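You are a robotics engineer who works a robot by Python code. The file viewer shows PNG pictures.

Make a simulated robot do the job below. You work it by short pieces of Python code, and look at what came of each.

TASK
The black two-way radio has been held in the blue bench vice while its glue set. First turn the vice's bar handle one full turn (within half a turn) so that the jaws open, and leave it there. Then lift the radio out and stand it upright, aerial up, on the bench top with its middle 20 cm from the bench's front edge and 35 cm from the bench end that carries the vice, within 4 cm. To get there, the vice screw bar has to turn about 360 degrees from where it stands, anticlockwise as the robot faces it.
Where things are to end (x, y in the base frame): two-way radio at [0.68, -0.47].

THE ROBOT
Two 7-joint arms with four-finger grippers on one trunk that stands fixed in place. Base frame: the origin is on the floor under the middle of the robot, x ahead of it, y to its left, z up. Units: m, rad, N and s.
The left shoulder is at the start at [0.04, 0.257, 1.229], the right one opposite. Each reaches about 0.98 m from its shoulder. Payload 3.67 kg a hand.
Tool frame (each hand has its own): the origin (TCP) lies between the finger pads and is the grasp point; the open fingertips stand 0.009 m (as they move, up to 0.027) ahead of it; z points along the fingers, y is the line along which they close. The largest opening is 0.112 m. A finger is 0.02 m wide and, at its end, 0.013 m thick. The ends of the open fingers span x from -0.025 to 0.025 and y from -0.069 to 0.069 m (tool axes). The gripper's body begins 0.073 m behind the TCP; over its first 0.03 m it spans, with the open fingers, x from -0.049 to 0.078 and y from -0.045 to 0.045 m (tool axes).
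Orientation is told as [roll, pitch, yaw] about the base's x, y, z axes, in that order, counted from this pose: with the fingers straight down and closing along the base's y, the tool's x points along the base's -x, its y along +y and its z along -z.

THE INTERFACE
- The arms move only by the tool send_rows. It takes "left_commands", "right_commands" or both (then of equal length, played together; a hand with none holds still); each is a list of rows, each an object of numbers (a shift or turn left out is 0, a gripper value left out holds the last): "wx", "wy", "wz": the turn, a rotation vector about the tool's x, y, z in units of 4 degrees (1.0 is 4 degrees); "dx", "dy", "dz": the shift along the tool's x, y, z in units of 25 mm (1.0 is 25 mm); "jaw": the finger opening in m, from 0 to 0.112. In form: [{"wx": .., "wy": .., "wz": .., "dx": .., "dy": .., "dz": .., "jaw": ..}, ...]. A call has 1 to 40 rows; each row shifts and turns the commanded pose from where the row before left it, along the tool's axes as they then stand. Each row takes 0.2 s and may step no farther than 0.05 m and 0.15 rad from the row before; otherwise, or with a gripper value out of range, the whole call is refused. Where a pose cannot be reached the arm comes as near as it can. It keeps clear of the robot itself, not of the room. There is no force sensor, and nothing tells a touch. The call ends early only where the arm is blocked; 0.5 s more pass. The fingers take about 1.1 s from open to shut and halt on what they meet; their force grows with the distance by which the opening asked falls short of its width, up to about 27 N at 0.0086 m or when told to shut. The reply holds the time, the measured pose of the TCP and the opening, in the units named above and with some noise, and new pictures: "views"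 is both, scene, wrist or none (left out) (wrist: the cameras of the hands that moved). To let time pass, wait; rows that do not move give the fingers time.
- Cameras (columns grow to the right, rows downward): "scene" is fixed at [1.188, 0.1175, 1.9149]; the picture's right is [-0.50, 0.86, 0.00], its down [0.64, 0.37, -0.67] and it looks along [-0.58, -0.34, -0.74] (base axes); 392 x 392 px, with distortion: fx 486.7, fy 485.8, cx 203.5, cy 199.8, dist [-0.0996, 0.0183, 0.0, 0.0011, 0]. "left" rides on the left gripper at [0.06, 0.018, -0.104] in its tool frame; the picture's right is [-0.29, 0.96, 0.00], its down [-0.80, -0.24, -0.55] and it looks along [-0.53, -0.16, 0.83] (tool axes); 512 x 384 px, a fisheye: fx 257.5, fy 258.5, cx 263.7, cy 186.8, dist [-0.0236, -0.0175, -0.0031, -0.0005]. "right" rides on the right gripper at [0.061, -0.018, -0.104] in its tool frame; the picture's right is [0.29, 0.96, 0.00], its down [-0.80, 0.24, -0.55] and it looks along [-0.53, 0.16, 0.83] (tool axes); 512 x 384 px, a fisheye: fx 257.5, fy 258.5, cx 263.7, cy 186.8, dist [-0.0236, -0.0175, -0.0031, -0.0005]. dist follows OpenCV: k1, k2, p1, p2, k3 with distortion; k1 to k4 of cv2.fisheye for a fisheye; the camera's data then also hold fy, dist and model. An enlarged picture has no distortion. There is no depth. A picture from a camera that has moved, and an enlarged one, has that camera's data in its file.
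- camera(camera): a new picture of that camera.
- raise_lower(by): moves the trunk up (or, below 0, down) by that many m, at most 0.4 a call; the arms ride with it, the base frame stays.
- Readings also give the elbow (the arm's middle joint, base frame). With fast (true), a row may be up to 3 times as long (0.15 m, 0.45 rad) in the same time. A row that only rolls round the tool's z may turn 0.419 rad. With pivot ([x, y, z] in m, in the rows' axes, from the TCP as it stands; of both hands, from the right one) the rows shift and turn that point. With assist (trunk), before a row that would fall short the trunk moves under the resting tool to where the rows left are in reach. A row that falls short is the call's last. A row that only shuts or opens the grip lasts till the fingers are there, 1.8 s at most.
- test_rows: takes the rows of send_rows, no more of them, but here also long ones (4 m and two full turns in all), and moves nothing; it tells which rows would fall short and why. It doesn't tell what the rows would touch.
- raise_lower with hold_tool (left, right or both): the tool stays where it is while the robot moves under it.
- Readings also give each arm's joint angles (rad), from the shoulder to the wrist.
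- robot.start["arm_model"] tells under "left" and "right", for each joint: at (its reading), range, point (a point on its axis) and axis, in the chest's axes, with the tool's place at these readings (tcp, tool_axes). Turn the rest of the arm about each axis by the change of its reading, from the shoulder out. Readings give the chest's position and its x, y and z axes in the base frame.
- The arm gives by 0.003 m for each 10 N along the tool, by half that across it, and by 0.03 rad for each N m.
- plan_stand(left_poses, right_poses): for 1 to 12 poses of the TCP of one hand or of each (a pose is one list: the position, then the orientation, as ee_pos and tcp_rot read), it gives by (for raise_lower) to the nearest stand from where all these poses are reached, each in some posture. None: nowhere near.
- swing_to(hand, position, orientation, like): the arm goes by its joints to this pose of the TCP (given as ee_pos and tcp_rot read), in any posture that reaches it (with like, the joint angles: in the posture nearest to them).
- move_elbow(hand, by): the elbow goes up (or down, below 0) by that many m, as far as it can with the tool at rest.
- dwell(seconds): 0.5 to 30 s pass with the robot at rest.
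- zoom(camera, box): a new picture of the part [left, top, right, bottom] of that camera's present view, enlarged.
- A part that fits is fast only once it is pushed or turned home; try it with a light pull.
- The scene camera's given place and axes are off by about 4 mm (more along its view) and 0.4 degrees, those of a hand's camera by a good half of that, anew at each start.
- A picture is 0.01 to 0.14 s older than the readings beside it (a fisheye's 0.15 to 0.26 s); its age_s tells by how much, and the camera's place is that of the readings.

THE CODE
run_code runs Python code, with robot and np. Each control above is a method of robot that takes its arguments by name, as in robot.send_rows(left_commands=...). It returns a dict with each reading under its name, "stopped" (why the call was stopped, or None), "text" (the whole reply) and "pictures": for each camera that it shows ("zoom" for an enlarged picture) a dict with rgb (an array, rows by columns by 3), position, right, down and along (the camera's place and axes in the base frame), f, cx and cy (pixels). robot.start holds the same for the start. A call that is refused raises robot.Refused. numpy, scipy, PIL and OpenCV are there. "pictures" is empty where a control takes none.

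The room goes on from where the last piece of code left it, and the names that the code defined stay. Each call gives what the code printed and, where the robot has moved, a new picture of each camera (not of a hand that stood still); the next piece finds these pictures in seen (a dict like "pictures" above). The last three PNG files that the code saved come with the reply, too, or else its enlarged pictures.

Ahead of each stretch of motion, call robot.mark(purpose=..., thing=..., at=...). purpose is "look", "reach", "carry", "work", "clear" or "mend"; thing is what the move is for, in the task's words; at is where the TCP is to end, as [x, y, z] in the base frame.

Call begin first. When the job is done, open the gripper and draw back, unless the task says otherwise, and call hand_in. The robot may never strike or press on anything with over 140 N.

Request:
begin()

```text
The code runs in /workdir/runs/start0.
t: 0.0
left_ee_pos: [0.5074, -0.0023, 1.1912]
left_tcp_rot: [0.001, 0.0, 0.0]
left_finger_gap: 0.1118
left_joint angles: [1.721, 0.379, -1.302, 1.642, -1.405, 1.88, -1.834]
left_elbow: [0.3729, 0.3573, 1.2887]
right_ee_pos: [0.3804, -0.3381, 1.2092]
right_tcp_rot: [0.001, 0.001, 0.0]
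right_finger_gap: 0.1121
right_joint angles: [1.677, 1.388, -1.101, 2.201, -1.194, 2.011, -2.238]
right_elbow: [0.1308, -0.5938, 1.251]
trunk travel left (down, up): [-0.35, 0.164]
chest position: [0.0048, -0.0007, 1.2276]
chest axes: [[1.0, -0.0002, -0.0041], [0.0002, 1.0, 0.0015], [0.0041, -0.0015, 1.0]]
at 0 s; pictures: scene, right, left
```

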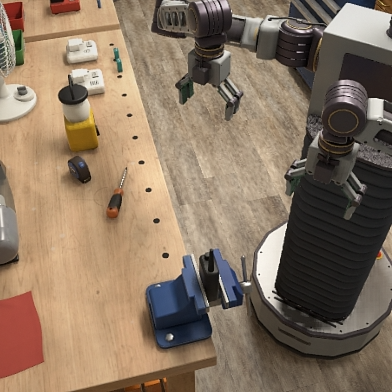

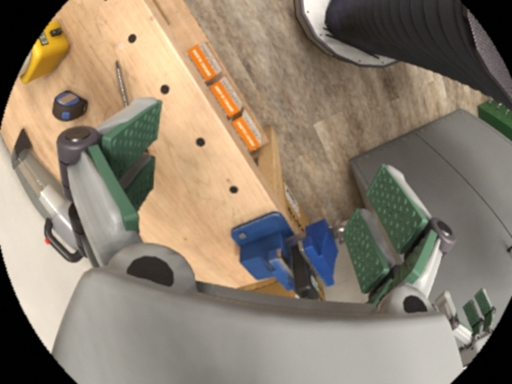

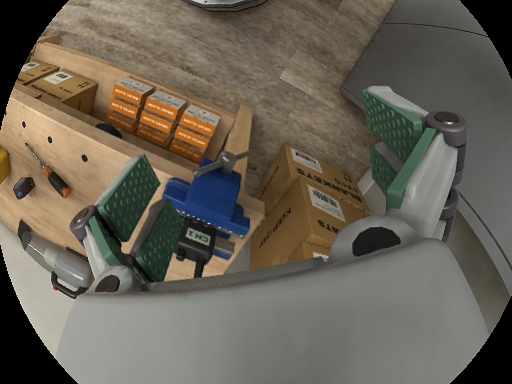

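```python
import json, cv2
from PIL import Image
print(robot.start.keys())
for k,v in robot.start['pictures'].items():
    print(k,{a:(b if a!='rgb' else b.shape) for a,b in v.items()})
print(robot.start['arm_model'])
print(robot.start['text'])
z1=robot.zoom(camera='scene',box=[140,230,270,360])
z2=robot.zoom(camera='left',box=[150,130,290,290])
z3=robot.zoom(camera='right',box=[220,190,360,310])
for z in (z1,z2,z3):
    print({a:(b if a!='rgb' else b.shape) for a,b in z['pictures']['zoom'].items()})
    print(z['text'])
```

```text
dict_keys(['stopped', 'text', 't', 'left_ee_pos', 'left_tcp_rot', 'left_finger_gap', 'left_joint angles', 'left_elbow', 'right_ee_pos', 'right_tcp_rot', 'right_finger_gap', 'right_joint angles', 'right_elbow', 'trunk travel left (down, up)', 'chest position', 'chest axes', 'pictures', 'arm_model'])
scene {'position': array([1.188 , 0.1175, 1.9149]), 'right': array([-0.5041,  0.8636,  0.    ]), 'down': array([ 0.642 ,  0.3748, -0.6688]), 'along': array([-0.5776, -0.3372, -0.7434]), 'f': 486.7, 'cx': 203.5, 'cy': 199.8, 'fy': 485.8, 'dist': array([-0.0996,  0.0183,  0.    ,  0.0011,  0.    ]), 'model': 'radial', 'age_s': 0.046, 'rgb': (392, 392, 3)}
right {'position': array([ 0.3195, -0.356 ,  1.3141]), 'right': array([-2.880e-01,  9.576e-01, -1.000e-04]), 'down': array([0.7982, 0.2401, 0.5525]), 'along': array([ 0.5291,  0.1591, -0.8336]), 'f': 257.5, 'cx': 263.7, 'cy': 186.8, 'fy': 258.5, 'dist': array([-0.0236, -0.0175, -0.0031, -0.0005]), 'model': 'fisheye', 'age_s': 0.21, 'rgb': (384, 512, 3)}
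left {'position': array([0.4487, 0.0151, 1.2923]), 'right': array([0.2865, 0.9581, 0.0011]), 'down': array([ 0.7977, -0.2392,  0.5535]), 'along': array([ 0.5306, -0.1577, -0.8328]), 'f': 257.5, 'cx': 263.7, 'cy': 186.8, 'fy': 258.5, 'dist': array([-0.0236, -0.0175, -0.0031, -0.0005]), 'model': 'fisheye', 'age_s': 0.246, 'rgb': (384, 512, 3)}
{'left': {'at': [1.72072, 0.37839, -1.30114, 1.64148, -1.40499, 1.88042, -1.83452], 'range': [[-1.15192, 2.96706], [-0.40143, 2.56563], [-2.56563, 2.56563], [0.03491, 2.51327], [-2.86234, 2.86234], [-2.00713, 2.00713], [-3.00197, 3.00197]], 'point': [[0.035, 0.183, 0.0008], [0.035, 0.2584, 0.0007], [0.1318, 0.2974, 0.0156], [0.3677, 0.3594, 0.0609], [0.4295, 0.2518, 0.1056], [0.4961, 0.0021, 0.1894], [0.4966, 0.002, 0.1344]], 'axis': [[0.0, -1.0, 0.0015], [-0.1534, 0.0015, 0.9882], [-0.9182, -0.3697, -0.142], [0.2451, -0.2489, -0.937], [-0.2454, 0.9191, -0.3084], [0.9655, 0.2603, 0.0073], [-0.0081, 0.0018, 1.0]], 'slides': [False, False, False, False, False, False, False], 'tcp': [0.4979, 0.0017, -0.0321], 'tool_axes': [[-1.0, 0.0005, -0.0081], [0.0005, 1.0, -0.0018], [0.0081, -0.0018, -1.0]]}, 'right': {'at': [1.67674, 1.38684, -1.1013, 2.20016, -1.19433, 2.01079, -2.23838], 'range': [[-1.15192, 2.96706], [-0.40143, 2.56563], [-2.56563, 2.56563], [0.03491, 2.51327], [-2.86234, 2.86234], [-2.00713, 2.00713], [-3.00197, 3.00197]], 'point': [[0.035, -0.1792, 0.0013], [0.035, -0.2547, 0.0015], [0.0541, -0.3583, 0.0037], [0.1254, -0.5949, 0.0267], [0.2171, -0.5265, 0.0924], [0.3685, -0.3333, 0.2088], [0.3689, -0.3334, 0.1538]], 'axis': [[0.0, -1.0, 0.0015], [0.1099, -0.0015, -0.9939], [0.1819, -0.9831, 0.0216], [-0.54, -0.0815, 0.8377], [0.5573, 0.7112, 0.4285], [-0.7851, 0.6194, -0.007], [0.0072, -0.0021, -1.0]], 'slides': [False, False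, False, False, False, False, False], 'tcp': [0.3701, -0.3338, -0.0127], 'tool_axes': [[-1.0, 0.0004, -0.0072], [0.0004, 1.0, -0.0021], [0.0072, -0.0021, -1.0]]}}
t: 0.0
left_ee_pos: [0.5074, -0.0023, 1.1912]
left_tcp_rot: [0.001, 0.0, 0.0]
left_finger_gap: 0.1118
left_joint angles: [1.721, 0.379, -1.302, 1.642, -1.405, 1.88, -1.834]
left_elbow: [0.3729, 0.3573, 1.2887]
right_ee_pos: [0.3804, -0.3381, 1.2092]
right_tcp_rot: [0.001, 0.001, 0.0]
right_finger_gap: 0.1121
right_joint angles: [1.677, 1.388, -1.101, 2.201, -1.194, 2.011, -2.238]
right_elbow: [0.1308, -0.5938, 1.251]
trunk travel left (down, up): [-0.35, 0.164]
chest position: [0.0048, -0.0007, 1.2276]
chest axes: [[1.0, -0.0002, -0.0041], [0.0002, 1.0, 0.0015], [0.0041, -0.0015, 1.0]]
{'position': array([1.188 , 0.1175, 1.9149]), 'right': array([-0.5041,  0.8636,  0.    ]), 'down': array([ 0.642 ,  0.3748, -0.6688]), 'along': array([-0.5776, -0.3372, -0.7434]), 'f': 1441.7, 'cx': 191.6, 'cy': -89.7, 'age_s': 0.046, 'rgb': (392, 392, 3)}
2.96 times; it has an f, cx and cy of its own
{'position': array([0.4487, 0.0151, 1.2923]), 'right': array([0.2865, 0.9581, 0.0011]), 'down': array([ 0.7977, -0.2392,  0.5535]), 'along': array([ 0.5306, -0.1577, -0.8328]), 'f': 729.0, 'cx': 401.9, 'cy': 175.9, 'age_s': 0.246, 'rgb': (512, 512, 3)}
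2.83 times; it has an f, cx and cy of its own
{'position': array([ 0.3195, -0.356 ,  1.3141]), 'right': array([-2.880e-01,  9.576e-01, -1.000e-04]), 'down': array([0.7982, 0.2401, 0.5525]), 'along': array([ 0.5291,  0.1591, -0.8336]), 'f': 823.7, 'cx': 154.2, 'cy': 23.0, 'age_s': 0.21, 'rgb': (512, 512, 3)}
3.20 times; it has an f, cx and cy of its own
at 0 s; pictures: 002_zoom.png, 003_zoom.png, 004_zoom.png
```

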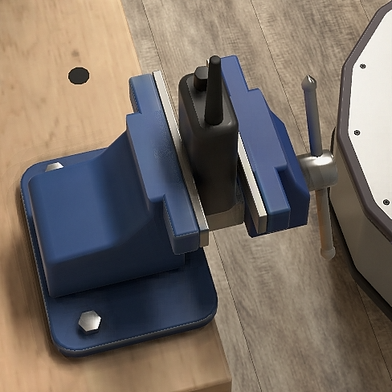

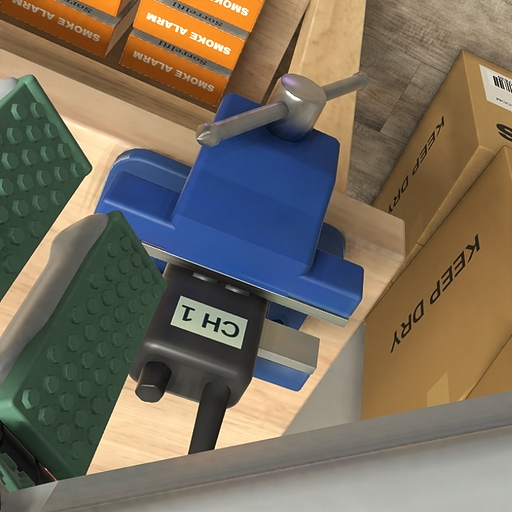

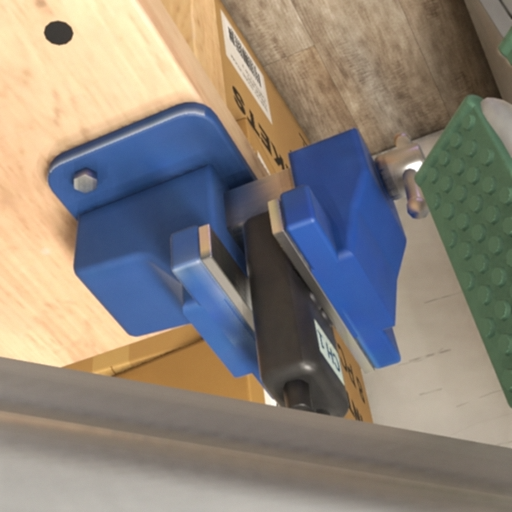

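```python
from scipy.spatial.transform import Rotation as Rot
def ray(P,u,v):
    if 'dist' in P and P.get('dist') is not None:
        K=np.array([[P['f'],0,P['cx']],[0,P['fy'],P['cy']],[0,0,1.]])
        pt=np.array([[[u,v]]],float)
        if P['model']=='fisheye':
            x,y=cv2.fisheye.undistortPoints(pt,K,np.array(P['dist'],float))[0,0]
        else:
            x,y=cv2.undistortPoints(pt,K,np.array(P['dist'],float))[0,0]
    else:
        x=(u-P['cx'])/P['f']; y=(v-P['cy'])/P['f']
    d=x*P['right']+y*P['down']+P['along']
    return np.array(P['position'],float), d/np.linalg.norm(d)
def proj(P,X):
    X=np.asarray(X,float)
    d=X-P['position']; c=np.array([d@P['right'],d@P['down'],d@P['along']])
    if 'dist' in P and P.get('dist') is not None:
        K=np.array([[P['f'],0,P['cx']],[0,P['fy'],P['cy']],[0,0,1.]])
        if P['model']=='fisheye':
            return cv2.fisheye.projectPoints(c.reshape(1,1,3),np.zeros(3),np.zeros(3),K,np.array(P['dist'],float))[0][0,0]
        return cv2.projectPoints(c.reshape(1,1,3),np.zeros(3),np.zeros(3),K,np.array(P['dist'],float))[0][0,0]
    return np.array([P['cx']+P['f']*c[0]/c[2],P['cy']+P['f']*c[1]/c[2]])
def tri(*obs):
    A=np.zeros((3,3));b=np.zeros(3);rs=[]
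    for P,u,v in obs:
        o,d=ray(P,u,v);M=np.eye(3)-np.outer(d,d);A+=M;b+=M@o;rs.append((o,d))
    X=np.linalg.solve(A,b)
    return X,[float(np.round(np.linalg.norm(np.cross(X-o,d)),4)) for o,d in rs]
def onz(P,u,v,z):
    o,d=ray(P,u,v);return o+d*(z-o[2])/d[2]
np.set_printoptions(precision=4,suppress=True)
def Z(cam,box):
    return robot.zoom(camera=cam,box=box)['pictures']['zoom']
def save(P,name,s=2,grid=True):
    im=cv2.resize(P['rgb'],None,fx=s,fy=s,interpolation=cv2.INTER_CUBIC).copy()
    if grid:
        h,w=P['rgb'].shape[:2]
        for g in range(0,max(h,w),50):
            p=int((g+.5)*s)
            cv2.line(im,(p,0),(p,8),(255,0,0),1);cv2.putText(im,str(g),(p+2,20),0,.4,(255,0,0),1)
            cv2.line(im,(0,p),(8,p),(255,0,0),1);cv2.putText(im,str(g),(10,p+4),0,.4,(255,0,0),1)
    Image.fromarray(im).save(name)
S1=z1['pictures']['zoom'];L1=z2['pictures']['zoom'];R1=z3['pictures']['zoom']
S2=Z('scene',[190,240,260,310])
L2=Z('left',[185,130,270,215])
R2=Z('right',[290,190,375,275])
save(S2,'S2.png');save(L2,'L2.png');save(R2,'R2.png')
```

```text
at 0 s; pictures: S2.png, L2.png, R2.png
```

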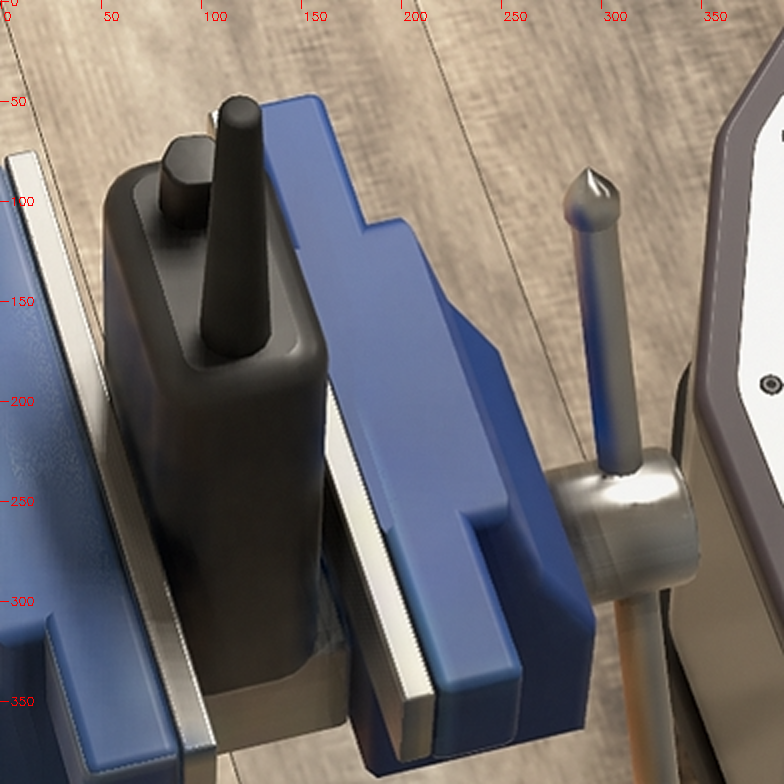

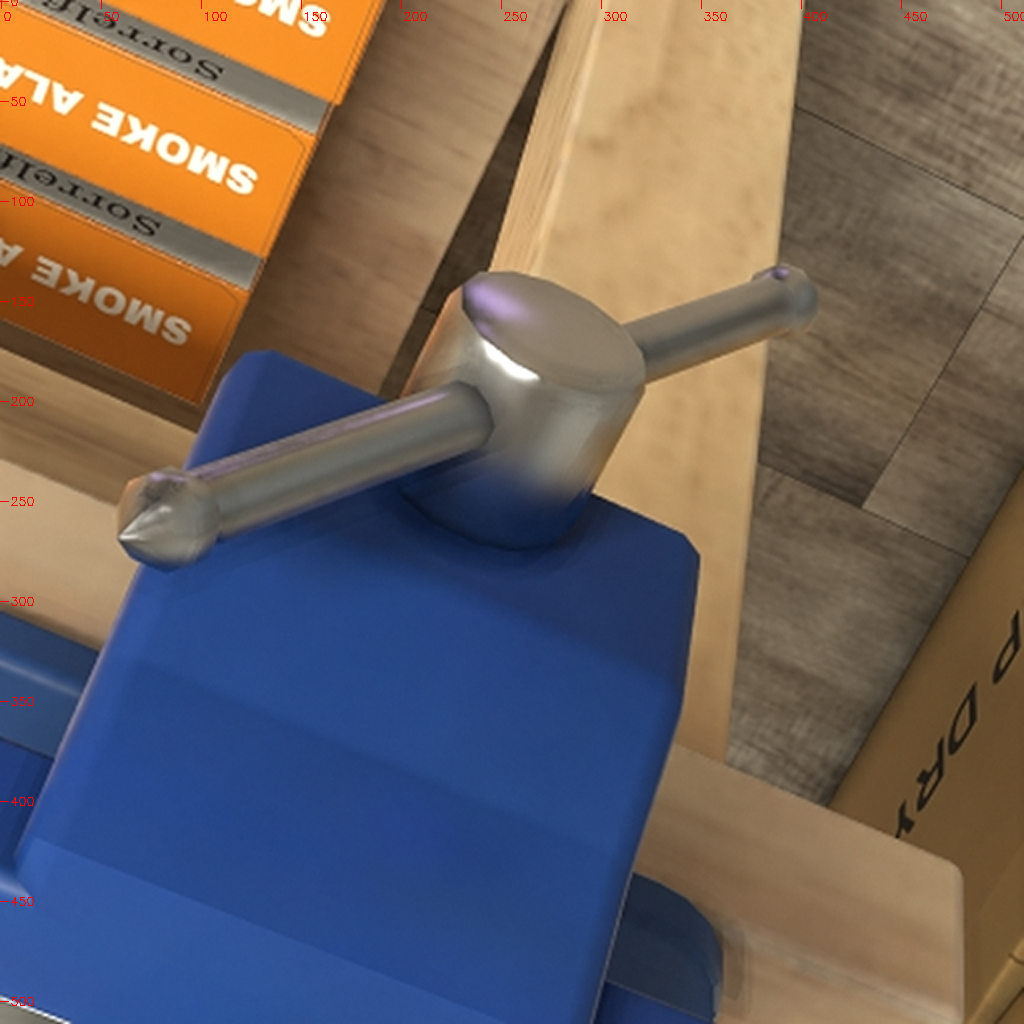

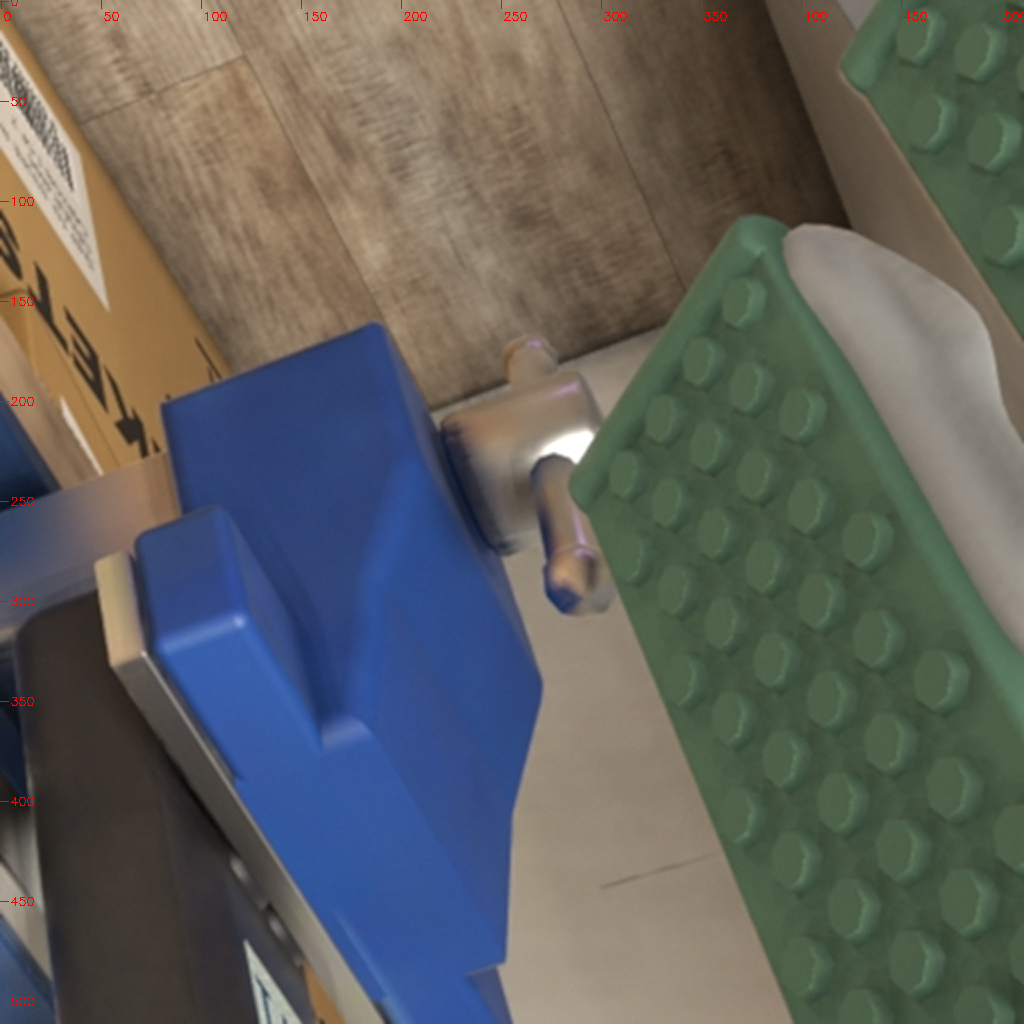

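```python
up=tri((S2,295.5,102),(L2,84,259),(R2,289,288));print('up',up)
print('up tip',tri((S2,294,85),(L2,60.5,269)))
lo=tri((S1,327,252),(L2,392,149),(R2,264,181));print('lo',lo)
print('mid',(up[0]+lo[0])/2,np.linalg.norm(up[0]-lo[0]),up[0]-lo[0])
print('entry',tri((S2,310,232),(L2,236,206),(R2,277,235)))
print('knob top',tri((S2,96,80),(L1,149,393)))
print('plate corner left top (moving)',tri((S2,201,350),(L1,345,326)))
print('bench corner',tri((robot.start['pictures']['scene'],216,357),(L2,479,436)))
S3=Z('scene',[120,290,230,392]);save(S3,'S3.png')
L3=Z('left',[165,200,250,285]);save(L3,'L3.png')
save(S1,'S1.png')
```

```text
up (array([ 0.5893, -0.1253,  0.9993]), [0.0037, 0.005, 0.0025])
up tip (array([ 0.5854, -0.1275,  1.0055]), [0.004, 0.004])
lo (array([ 0.642 , -0.0731,  0.8716]), [0.0029, 0.005, 0.0031])
mid [ 0.6156 -0.0992  0.9355] 0.14767205648504678 [-0.0527 -0.0522  0.1277]
entry (array([ 0.6105, -0.1039,  0.9471]), [0.0037, 0.0052, 0.0026])
knob top (array([ 0.6679, -0.174 ,  1.0742]), [0.0048, 0.0048])
plate corner left top (moving) (array([ 0.7142, -0.1005,  1.0092]), [0.0044, 0.0044])
bench corner (array([ 0.7691, -0.0864,  0.8544]), [0.0079, 0.0079])
at 0 s; pictures: S3.png, L3.png, S1.png
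```

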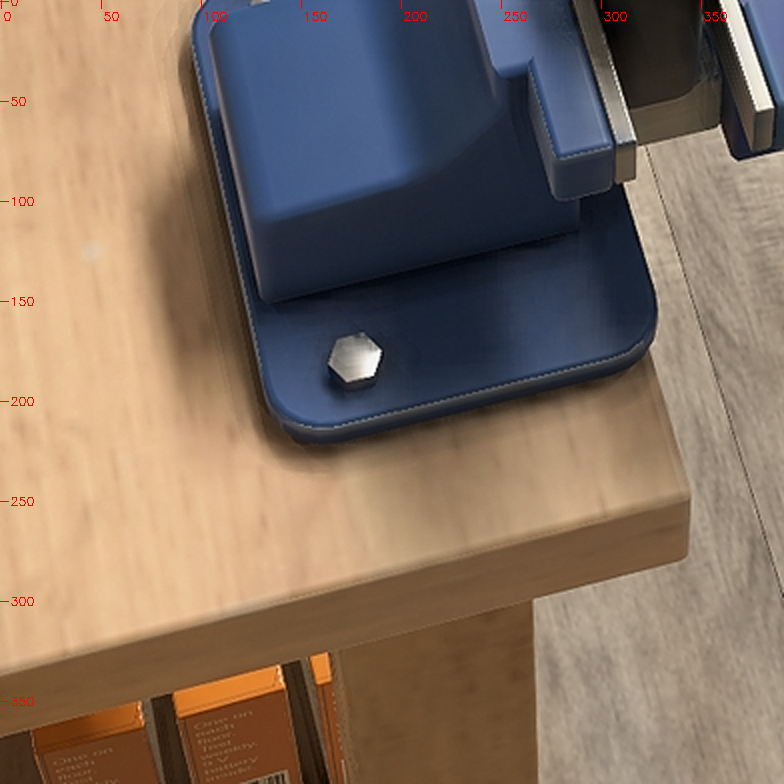

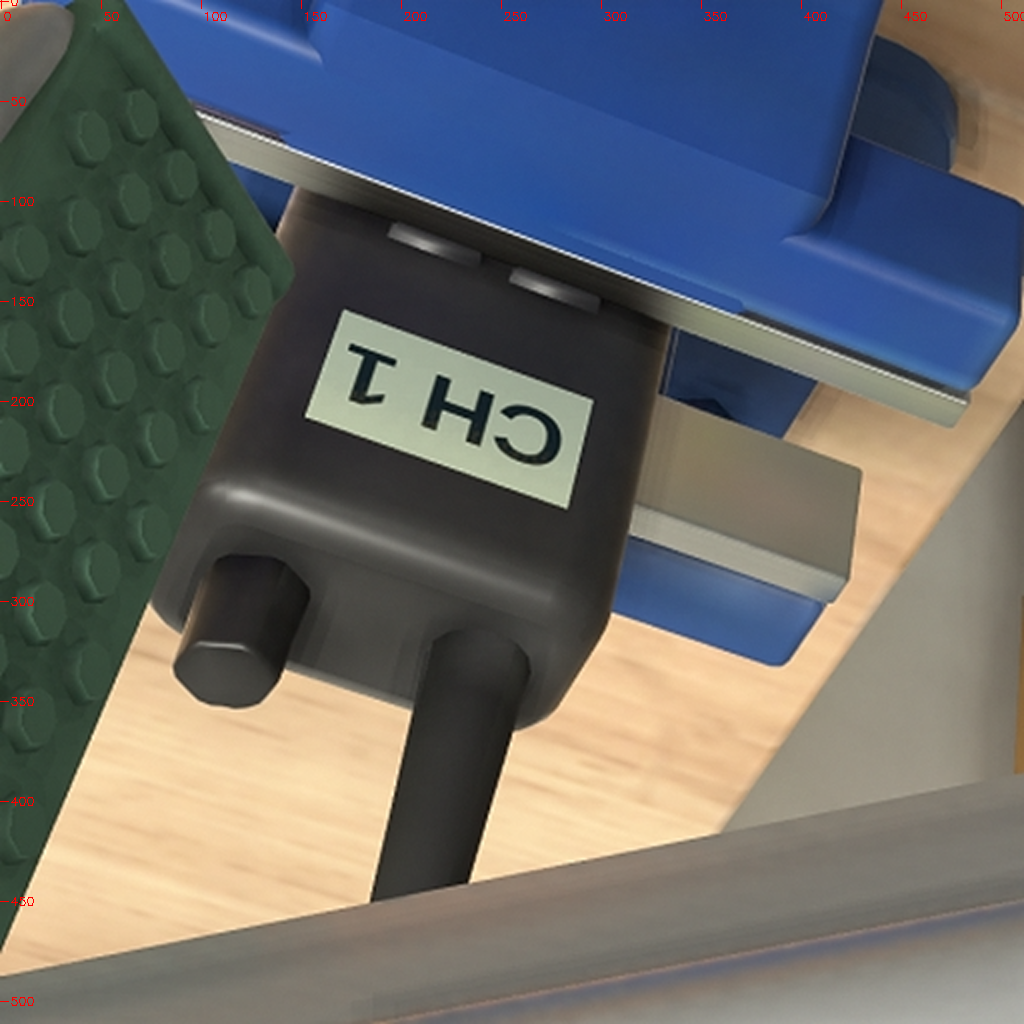

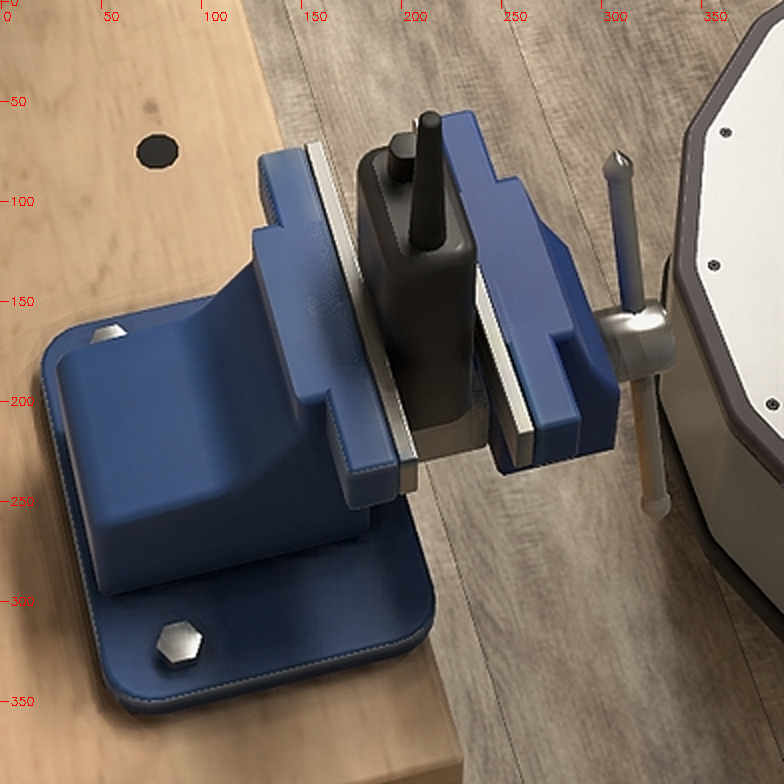

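```python
S4=Z('scene',[85,130,215,270]);save(S4,'S4.png')
L4=Z('left',[0,100,130,230]);save(L4,'L4.png')
R4=Z('right',[90,20,270,210]);save(R4,'R4.png')
```

```text
at 0 s; pictures: S4.png, L4.png, R4.png
```

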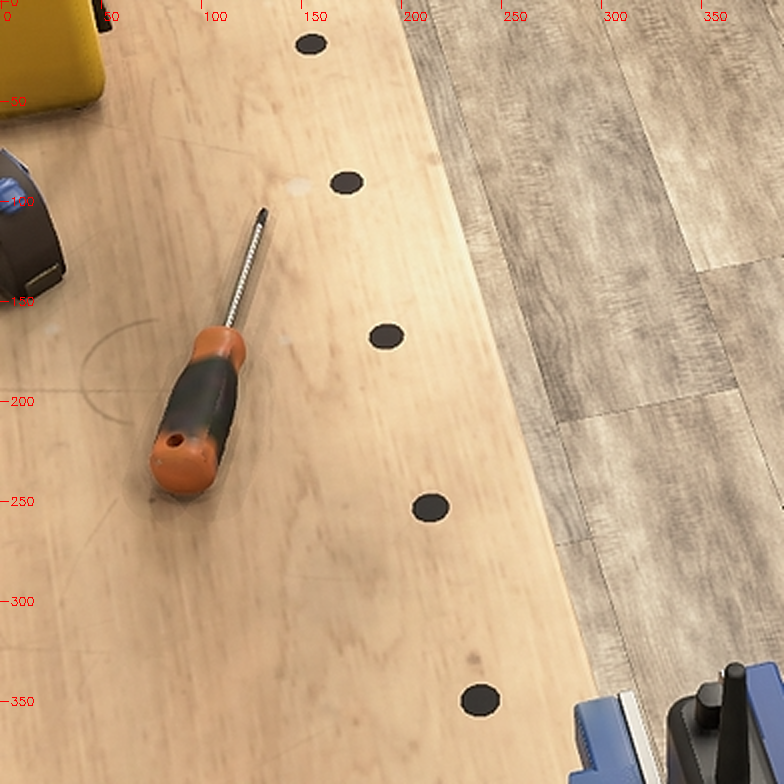

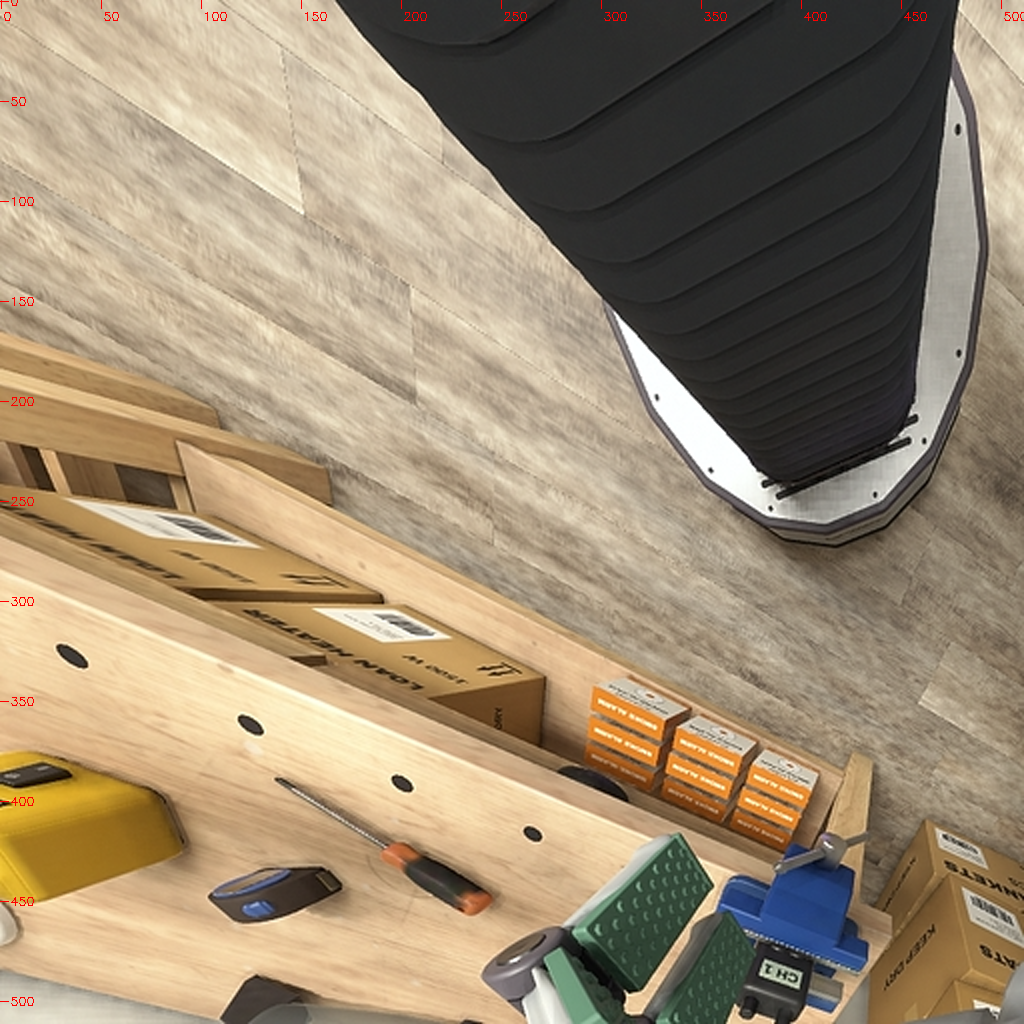

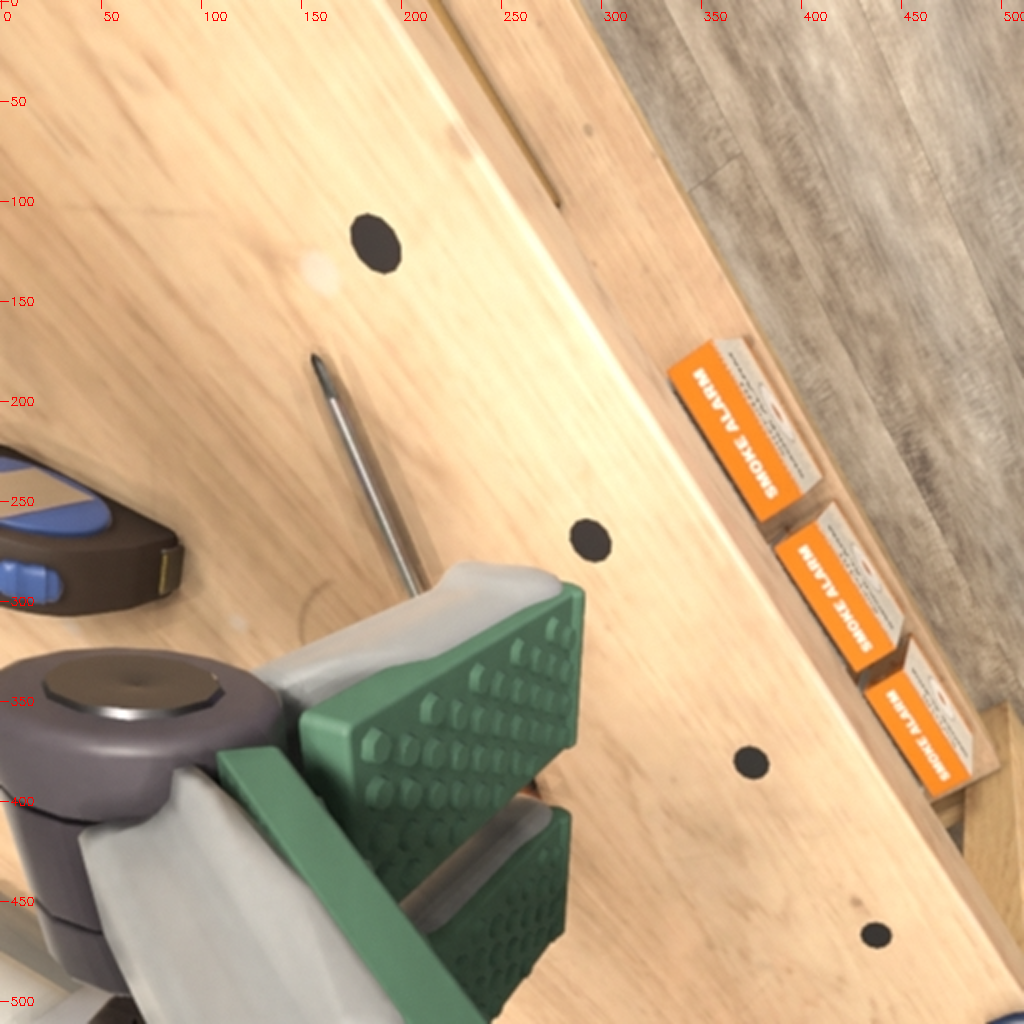

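```python
from scipy.optimize import least_squares
def cen(P,u,v,r=16):
    g=P['rgb'].astype(float).mean(2);u0,v0=int(u),int(v)
    sub=g[max(v0-r,0):v0+r+1,max(u0-r,0):u0+r+1]
    th=(np.percentile(sub,90)+sub.min())/2
    m=(sub<th).astype(np.uint8);n,lab=cv2.connectedComponents(m);l=lab[v0-max(v0-r,0),u0-max(u0-r,0)]
    ys,xs=np.nonzero(lab==l);return xs.mean()+max(u0-r,0),ys.mean()+max(v0-r,0)
for P,c in [(S1,'S'),(S2,'S'),(S3,'S'),(S4,'S'),(L1,'L'),(L2,'L'),(L3,'L'),(L4,'L'),(R1,'R'),(R2,'R'),(R4,'R')]: P['id']=c
def H(P,u,v,r=18): return (P,)+cen(P,u,v,r)
obs={
'h1':[H(S4,240,349.7),H(R4,437.7,467.3)],
'h2':[H(S4,215,253.5),H(R4,375.5,381),H(L4,266,416.7)],
'h3':[H(S4,193,168),H(R4,295,270),H(L4,201,391.5)],
'h4':[H(S4,173,91),H(R4,187.7,121.3,24),H(L4,125,362.3)],
'h5':[H(S4,155.3,21.8),H(L4,36,328)],
'sd':[(S4,132,104),(R4,157,177),(L4,138,389.5)],
'up':[(S2,295.5,102),(L2,84,259),(R2,289,288)],
'uptip':[(S2,294,85),(L2,60.5,269)],
'lo':[(S1,327.5,252),(L2,392,149),(R2,264,181)],
'entry':[(S2,310,232),(L2,236,206),(R2,277,235)],
'knob':[(S2,95,80),(L3,113,337)],
'mplateL':[(S2,201,350),(L3,476,213)],
'fplateL':[(S2,107,372.5),(L3,424,290)],
'mplateR':[(S2,104,58),(R2,56,333)],
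'fplateR':[(S2,17,75),(R1,213,257)],
'corner':[(S3,345,249),(L2,481,517)],
}
def corr(P,c):
    Q=dict(P);R=Rot.from_rotvec(c[3:]).as_matrix()
    Q['position']=P['position']+c[:3]
    for k in('right','down','along'):Q[k]=R@P[k]
    return Q
names=[k for k in obs if k!='corner']
X0=np.array([tri(*obs[k])[0] for k in names])
cams=['S','L','R']
def res(p):
    C={c:p[6*i:6*i+6] for i,c in enumerate(cams)};X=dict(zip(names,p[18:].reshape(-1,3)));r=[]
    for k in names:
        for P,u,v in obs[k]:
            s=0.5 if k[0]=='h' else 1.5
            r+=list((proj(corr(P,C[P['id']]),X[k])-[u,v])/s)
    a=S1['along'];t=C['S'][:3]
    r+=list((t-a*(t@a))/0.003)+[t@a/0.006]+list(C['S'][3:]/0.005)
    for c in 'LR': r+=list(C[c][:3]/0.002)+list(C[c][3:]/0.0035)
    hs=np.array([X['h%d'%i] for i in range(1,6)])
    r+=list((hs[:,2]-hs[:,2].mean())/0.0002)+list(np.diff(hs,2,axis=0).ravel()/0.0002)
    zs=np.array([X[k][2] for k in('mplateL','fplateL','mplateR','fplateR')]);r+=list((zs-zs.mean())/0.0005)
    return np.array(r)
s=least_squares(res,np.r_[np.zeros(18),X0.ravel()],loss='soft_l1',x_scale=1e-3)
C={c:s.x[6*i:6*i+6] for i,c in enumerate(cams)};X=dict(zip(names,s.x[18:].reshape(-1,3)))
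print(C,s.cost)
for k in names: print(k,X[k],[np.round(proj(corr(P,C[P['id']]),X[k])-[u,v],1) for P,u,v in obs[k]])
d=X['h1']-X['h5'];print(np.linalg.norm(d)/4,np.degrees(np.arctan2(d[1],d[0])))
print('hub',(X['up']+X['lo'])/2,X['up']-X['lo'])
J=s.jac;cov=np.linalg.inv(J.T@J);i=18+3*names.index('up');print(np.sqrt(np.diag(cov))[i:i+3])
```

```text
{'S': array([ 0.0004,  0.0018, -0.003 ,  0.0018, -0.0041, -0.0014]), 'L': array([ 0.0002, -0.0005,  0.0027, -0.0003, -0.0044, -0.0019]), 'R': array([-0.0006, -0.0003, -0.0008,  0.0005,  0.0031,  0.0014])} 6.926261476707467
h1 [ 0.6123 -0.3299  0.8856] [array([-0., -0.]), array([ 0. , -0.1])]
h2 [ 0.5282 -0.414   0.8855] [array([-0.1, -0.1]), array([ 0., -0.]), array([0.3, 0.1])]
h3 [ 0.4442 -0.4981  0.8855] [array([ 0. , -0.1]), array([-0. , -0.1]), array([0.1, 0. ])]
h4 [ 0.3602 -0.5821  0.8855] [array([ 0. , -0.1]), array([-0. ,  0.1]), array([0., 0.])]
h5 [ 0.2762 -0.6662  0.8855] [array([0., 0.]), array([-0.1, -0. ])]
sd [ 0.404  -0.6043  0.8913] [array([0.1, 0.3]), array([-0.3,  0.3]), array([-0.2, -0.9])]
up [ 0.5921 -0.124   0.9954] [array([-0.4, -0. ]), array([ 0.1, -0.2]), array([0.1, 0.2])]
uptip [ 0.5895 -0.1268  1.0028] [array([-0.9, -0.9]), array([ 0.6, -0.2])]
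lo [ 0.6451 -0.0713  0.8665] [array([-0.1, -0.6]), array([0.4, 0.5]), array([ 0.1, -0.8])]
entry [ 0.6138 -0.1023  0.9424] [array([0.1, 1.6]), array([-1.2, -0.7]), array([0.3, 1.3])]
knob [ 0.6723 -0.1729  1.0736] [array([0.6, 0.9]), array([-0.6,  0.2])]
mplateL [ 0.7194 -0.0995  1.0089] [array([ 0.4, -0.4]), array([-0. ,  0.6])]
fplateL [ 0.7457 -0.1255  1.0091] [array([-0.1, -0.3]), array([0.2, 0.1])]
mplateR [ 0.6211 -0.1982  1.0092] [array([-0.2,  0.1]), array([ 0.2, -0.1])]
fplateR [ 0.6465 -0.2241  1.0094] [array([0.6, 0.7]), array([-1.2, -0.8])]
0.11883989844143598 45.01499462834055
hub [ 0.6186 -0.0977  0.9309] [-0.053  -0.0527  0.1289]
[0.0019 0.0017 0.0028]
at 0 s; pictures: none, as the robot has not moved
```

```python
e=np.array([1,1,0])/2**.5;n=np.array([1,-1,0])/2**.5;ez=np.array([0,0,1.])
B=np.array([e,n,ez])
def toB(p):return B@p
def frB(*p):return B.T@np.array(p,float)
def cc(P):return corr(P,C[P['id']])
def onpl(P,u,v,ax,val):
    o,d=ray(cc(P),u,v);a=B[ax];return toB(o+d*(val-o@a)/(d@a))
for k in names:print(k,toB(X[k]))
print('bench corner',onpl(S3,345,249,2,0.8855),onpl(S4,200,0,2,.8855),onpl(S3,0,335,2,.8855))
print('label',[onpl(L3,u,v,1,0.580) for u,v in[(172,155),(296,200),(284,253),(152,208)]])
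print('radio sides',onpl(L3,335,163,1,0.584),onpl(L3,147,93,1,0.584))
print('aerial top',onpl(S2,120,57,1,0.5975),'aerial base',onpl(S2,118,168,1,0.5975))
print('radio bottom',onpl(S2,125,342,0,0.398),'beam top edge',onpl(S2,168,322,0,0.39),onpl(S2,172,360,0,0.39))
R5=Z('right',[270,220,335,300]);R5['id']='R'
S5=Z('scene',[190,270,240,320]);S5['id']='S'
def box(P,lo,hi,im,s,col):
    import itertools
    cs=list(itertools.product(*zip(lo,hi)))
    for a in cs:
        for b in cs:
            if sum(x!=y for x,y in zip(a,b))==1:
                p=(proj(cc(P),frB(*a))+.5)*s;q=(proj(cc(P),frB(*b))+.5)*s
                cv2.line(im,tuple(p.astype(int)),tuple(q.astype(int)),col,1)
for P,nm in((R5,'R5.png'),(S5,'S5.png')):
    Q=dict(P);Q['rgb']=(255*(P['rgb']/255.)**0.6).astype(np.uint8);save(Q,nm)
```

```text
h1 [0.1996 0.6662 0.8856]
h2 [0.0808 0.6663 0.8855]
h3 [-0.0381  0.6663  0.8855]
h4 [-0.1569  0.6663  0.8855]
h5 [-0.2757  0.6664  0.8855]
sd [-0.1416  0.713   0.8913]
up [0.331  0.5064 0.9954]
uptip [0.3271 0.5065 1.0028]
lo [0.4057 0.5066 0.8665]
entry [0.3617 0.5064 0.9424]
knob [0.3531 0.5977 1.0736]
mplateL [0.4383 0.579  1.0089]
fplateL [0.4385 0.616  1.0091]
mplateR [0.2991 0.5793 1.0092]
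fplateR [0.2987 0.6156 1.0094]
bench corner [0.4972 0.6131 0.8855] [-0.3003  0.6092  0.8855] [0.4957 0.8295 0.8855]
label [array([0.3503, 0.58  , 1.0273]), array([0.3856, 0.58  , 1.0273]), array([0.3858, 0.58  , 1.0465]), array([0.3501, 0.58  , 1.0468])]
radio sides [0.395  0.584  1.0044] [0.3385 0.584  1.0045]
aerial top [0.3845 0.5975 1.1311] aerial base [0.3848 0.5975 1.0607]
radio bottom [0.398  0.597  0.9548] beam top edge [0.39   0.5766 0.9482] [0.39   0.5741 0.9164]
at 0 s; pictures: R5.png, S5.png
```

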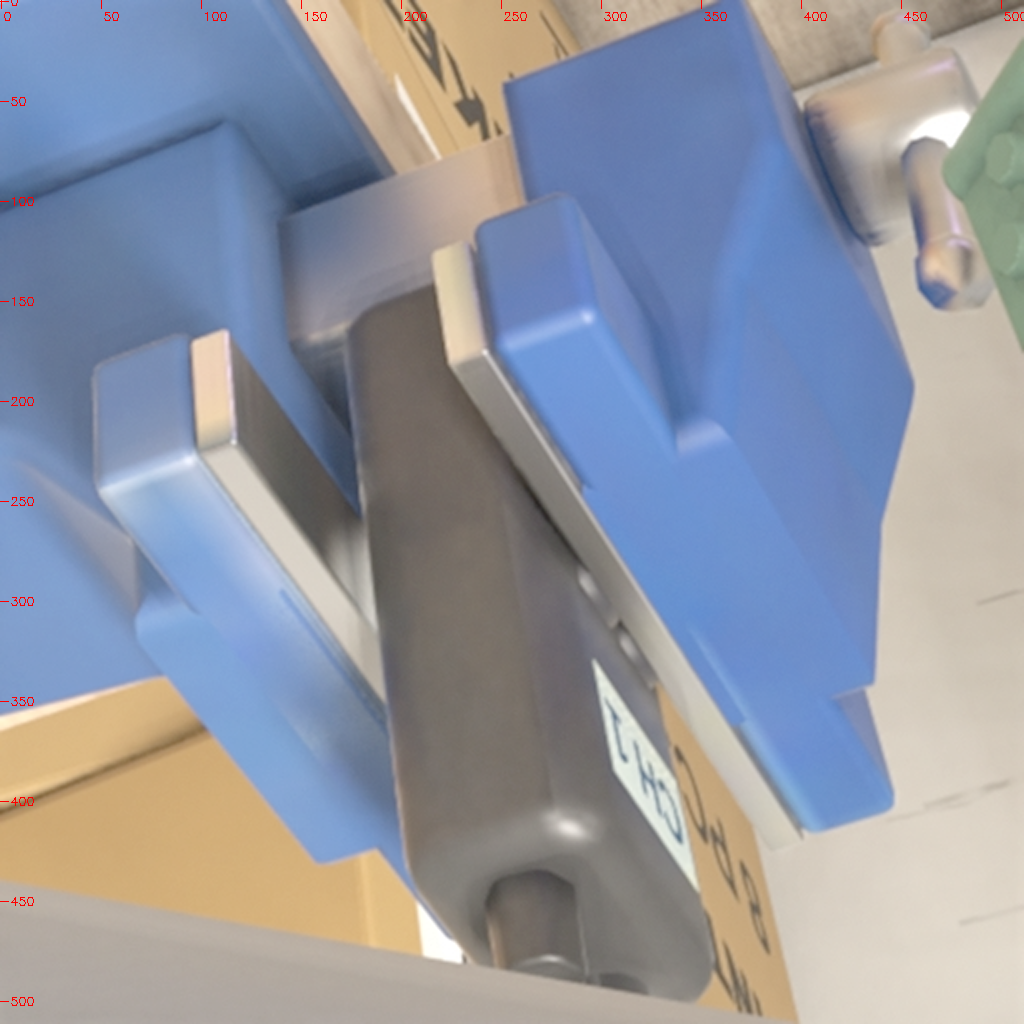

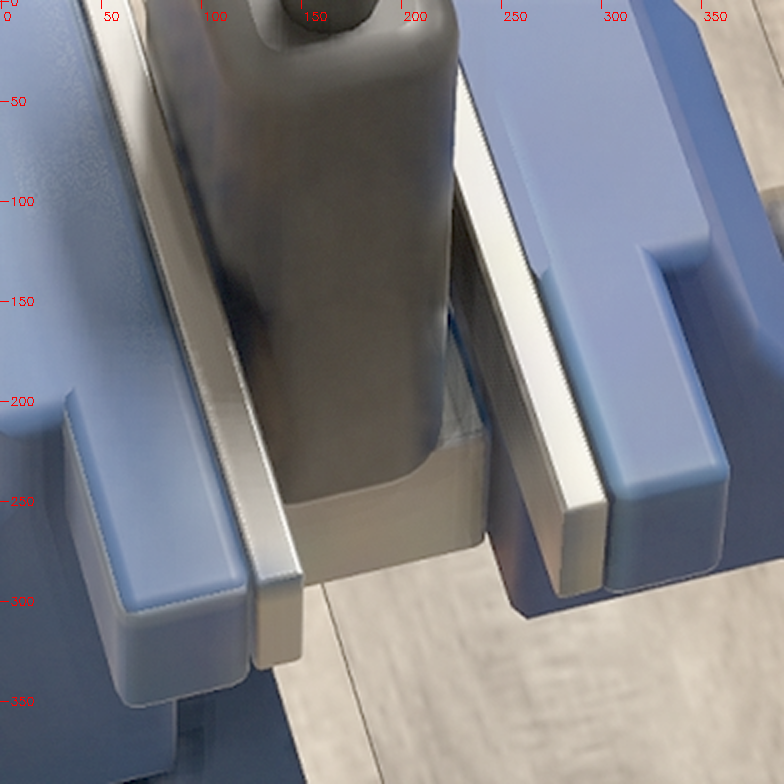

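```python
print('radio bottom R',onpl(R5,200,147,0,0.339),'buttons',onpl(L3,217,121,1,0.579),onpl(L3,277,145,1,0.579))
# hub
for uv in[(222,212),(288,184)]:
    o,d=ray(cc(R2),*uv);o=toB(o);d=B@d
    t=((0.3683-o[0])*d[0]+(0.931-o[2])*d[2])/(d[0]**2+d[2]**2);p=o+t*d;print('hub silhouette',p,np.hypot(p[0]-.3683,p[2]-.931))
print('vice face',onpl(R2,186,161,0,0.3683-0.035),onpl(R2,204,230,0,0.3683-0.035),onpl(S2,297,312,0,0.3683+0.035),onpl(S2,292,364,0,0.3683+0.035))
print('hub end centre',onpl(L2,277,164,0,0.3683),onpl(L2,277,164,2,0.931))
print('jaw body width',onpl(L2,349,276,1,0.527),onpl(L2,127,177,1,0.527),onpl(L2,342,345,1,0.527))
R0=np.diag([-1.,1,-1])
def Rof(rpy):return Rot.from_euler('xyz',rpy).as_matrix()@R0
def rpy(R):return Rot.from_matrix(R@R0.T).as_euler('xyz')
st=robot.start
Rr=Rof(st['right_tcp_rot']);pr=np.array(st['right_ee_pos'])
for uv in[(290,296),(152,357),(287,372),(284,405),(281,468)]:
    o,d=ray(cc(R4),*uv);o=Rr.T@(o-pr);d=Rr.T@d;print('pad',o+d*(-0.056-o[1])/d[1])
AM=st['arm_model']
def fk(h,q,chest,allp=False):
    m=AM[h];R=np.eye(3);t=np.zeros(3);pts=[]
    for i in range(7):
        a=np.array(m['axis'][i]);a=a/np.linalg.norm(a);p=np.array(m['point'][i]);pts.append(R@p+t)
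        Ri=Rot.from_rotvec(a*(q[i]-m['at'][i])).as_matrix();t=t+R@(p-Ri@p);R=R@Ri
    cp,cR=chest
    P=cp+cR@(R@np.array(m['tcp'])+t);T=cR@R@np.array(m['tool_axes']).T
    return (P,T,[cp+cR@x for x in pts]) if allp else (P,T)
def chest_of(r):return np.array(r['chest position']),np.array(r['chest axes']).T
ch=chest_of(st)
print(fk('left',st['left_joint angles'],ch),fk('right',st['right_joint angles'],ch))
def ik(h,p,R,q0,chest,w=1e-3):
    lo_,hi_=np.array(AM[h]['range']).T
    def f(q):
        P,T=fk(h,q,chest);return np.r_[(P-p),0.3*Rot.from_matrix(T@R.T).as_rotvec(),w*(q-q0)]
    s=least_squares(f,np.clip(q0,lo_+1e-3,hi_-1e-3),bounds=(lo_,hi_));return s.x,np.linalg.norm(s.fun[:6])
hub=frB(0.3683,0.5065,0.931)
b=-0.5*e+0.866*ez;b/=np.linalg.norm(b)
def Rxz(x,z):
    z=z/np.linalg.norm(z);x=x-z*(x@z);x/=np.linalg.norm(x);return np.array([x,np.cross(z,x),z]).T
rng=np.random.default_rng(0)
lo_,hi_=np.array(AM['left']['range']).T
for sx in(1,-1):
    R=Rxz(sx*b,n);p=hub+0.047*b-0.015*n
    print('sx',sx,rpy(R));out=[]
    for k in range(40):
        q,err=ik('left',p,R,rng.uniform(lo_,hi_),ch,1e-4)
        if err<1e-3: out.append((q,fk('left',q,ch,True)[2][3]))
    for q,el in sorted(out,key=lambda a:a[1][2]):print(np.round(q,2),np.round(el,2))
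```

```text
radio bottom R [0.339  0.5991 0.9521] buttons [0.3586 0.579  1.0104] [0.3765 0.579  1.011 ]
hub silhouette [0.3596 0.523  0.9224] 0.012202438807666319
hub silhouette [0.3587 0.4954 0.9216] 0.0134695749228217
vice face [0.3333 0.5269 0.9166] [0.3333 0.5281 0.9545] [0.4033 0.5265 0.9561] [0.4033 0.526  0.9141]
hub end centre [0.3683 0.4969 0.9282] [0.368  0.4955 0.931 ]
jaw body width [0.4038 0.527  0.9166] [0.3333 0.527  0.9167] [0.4045 0.527  0.9532]
pad [ 0.0224 -0.056   0.0078]
pad [ 0.0269 -0.056  -0.0441]
pad [ 0.002  -0.056   0.0088]
pad [-0.0076 -0.056   0.008 ]
pad [-0.0296 -0.056   0.0085]
(array([0.5026, 0.0012, 1.1932]), array([[-1.    , -0.0001,  0.0042],
       [-0.    ,  1.    ,  0.0001],
       [-0.0042,  0.0001, -1.    ]])) (array([ 0.3744, -0.3348,  1.213 ]), array([[-1.    ,  0.0013,  0.0034],
       [ 0.0013,  1.    , -0.0009],
       [-0.0034, -0.0009, -1.    ]]))
sx 1 [-1.5708  1.0472  0.7854]
[ 0.02 -0.11 -0.42  1.82 -2.3   0.5  -1.4 ] [0.07 0.2  0.88]
[-0.01 -0.18 -0.37  1.82  0.86 -0.54  1.65] [0.07 0.18 0.88]
[ 0.26  0.26 -0.74  1.82 -2.82  0.25 -0.48] [0.15 0.33 0.9 ]
[-0.07 -0.36 -0.26  1.82 -2.28  0.67 -1.69] [0.05 0.12 0.9 ]
[ 0.27  0.27 -0.75  1.82 -2.85  0.25 -0.43] [0.15 0.33 0.9 ]
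[-0.08 -0.37 -0.26  1.82 -2.28  0.68 -1.69] [0.05 0.12 0.9 ]
[ 0.27  0.27 -0.75  1.82 -2.86  0.25 -0.41] [0.15 0.33 0.9 ]
[ 0.27  0.27 -0.75  1.82 -2.86  0.25 -0.41] [0.15 0.33 0.9 ]
[-0.08 -0.38 -0.25  1.82 -2.28  0.69 -1.7 ] [0.05 0.12 0.9 ]
[-0.08 -0.39 -0.25  1.82  0.86 -0.69  1.43] [0.04 0.12 0.9 ]
[-0.08 -0.39 -0.24  1.82  0.86 -0.7   1.43] [0.04 0.12 0.91]
[-0.08 -0.4  -0.24  1.82  0.86 -0.7   1.42] [0.04 0.11 0.91]
[ 0.33  0.33 -0.82  1.82  0.07 -0.24  3.  ] [0.17 0.35 0.91]
[ 0.48  0.44 -1.    1.82 -0.42 -0.27 -2.62] [0.21 0.38 0.94]
[ 0.55  0.48 -1.08  1.82 -0.56 -0.3  -2.41] [0.22 0.39 0.96]
[ 0.64  0.51 -1.17  1.82 -0.67 -0.34 -2.22] [0.24 0.4  0.98]
[ 0.8   0.56 -1.36  1.82  2.35  0.43  1.18] [0.27 0.42 1.01]
[ 0.85  0.56 -1.42  1.82  2.32  0.46  1.25] [0.28 0.42 1.03]
[ 1.02  0.57 -1.59  1.82  2.28  0.55  1.41] [0.31 0.42 1.06]
[ 1.19  0.55 -1.79  1.82 -0.86 -0.65 -1.57] [0.33 0.42 1.11]
[ 1.28  0.54 -1.88  1.82 -0.86 -0.7  -1.5 ] [0.34 0.41 1.13]
[ 1.49  0.45 -2.12  1.82  2.32  0.84  1.82] [0.37 0.39 1.19]
sx -1 [ 1.5708 -1.0472 -2.3562]
[ 0.17  0.16 -0.63  1.82  0.59 -0.31 -0.86] [0.13 0.29 0.89]
[ 0.19  0.18 -0.65  1.82 -2.59  0.3   2.34] [0.13 0.3  0.89]
[-0.04 -0.25 -0.33  1.82 -2.28  0.6   1.57] [0.06 0.16 0.89]
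[ 0.21  0.2  -0.67  1.82  0.49 -0.28 -0.71] [0.14 0.31 0.89]
[ 0.22  0.21 -0.69  1.82  0.46 -0.27 -0.66] [0.14 0.31 0.89]
[ 0.23  0.23 -0.7   1.82  0.42 -0.27 -0.61] [0.14 0.32 0.9 ]
[ 0.23  0.23 -0.71  1.82  0.41 -0.27 -0.59] [0.14 0.32 0.9 ]
[-0.07 -0.34 -0.28  1.82  0.86 -0.66 -1.66] [0.05 0.13 0.9 ]
[-0.07 -0.35 -0.27  1.82 -2.28  0.67  1.47] [0.05 0.13 0.9 ]
[-0.08 -0.38 -0.25  1.82 -2.28  0.69  1.44] [0.05 0.12 0.9 ]
[ 0.31  0.31 -0.8   1.82  0.13 -0.24 -0.22] [0.17 0.34 0.91]
[ 0.33  0.33 -0.82  1.82  0.07 -0.24 -0.13] [0.17 0.35 0.91]
[ 0.39  0.38 -0.89  1.82 -0.15 -0.24  0.16] [0.19 0.36 0.93]
[ 0.5   0.45 -1.03  1.82 -0.47 -0.28  0.59] [0.21 0.39 0.95]
[ 0.54  0.47 -1.07  1.82 -0.54 -0.29  0.71] [0.22 0.39 0.96]
[ 0.6   0.5  -1.14  1.82 -0.63 -0.32  0.85] [0.23 0.4  0.97]
[ 0.61  0.5  -1.15  1.82 -0.64 -0.33  0.87] [0.24 0.4  0.97]
[ 0.75  0.54 -1.3   1.82 -0.77 -0.4   1.1 ] [0.26 0.41 1.  ]
[ 0.76  0.55 -1.31  1.82 -0.77 -0.41  1.12] [0.26 0.41 1.  ]
[ 1.63  0.35 -2.28  1.82 -0.77 -0.94  1.95] [0.38 0.36 1.23]
[ 1.7   0.29 -2.37  1.82 -0.74 -1.    2.02] [0.38 0.34 1.25]
at 0 s; pictures: none, as the robot has not moved
```

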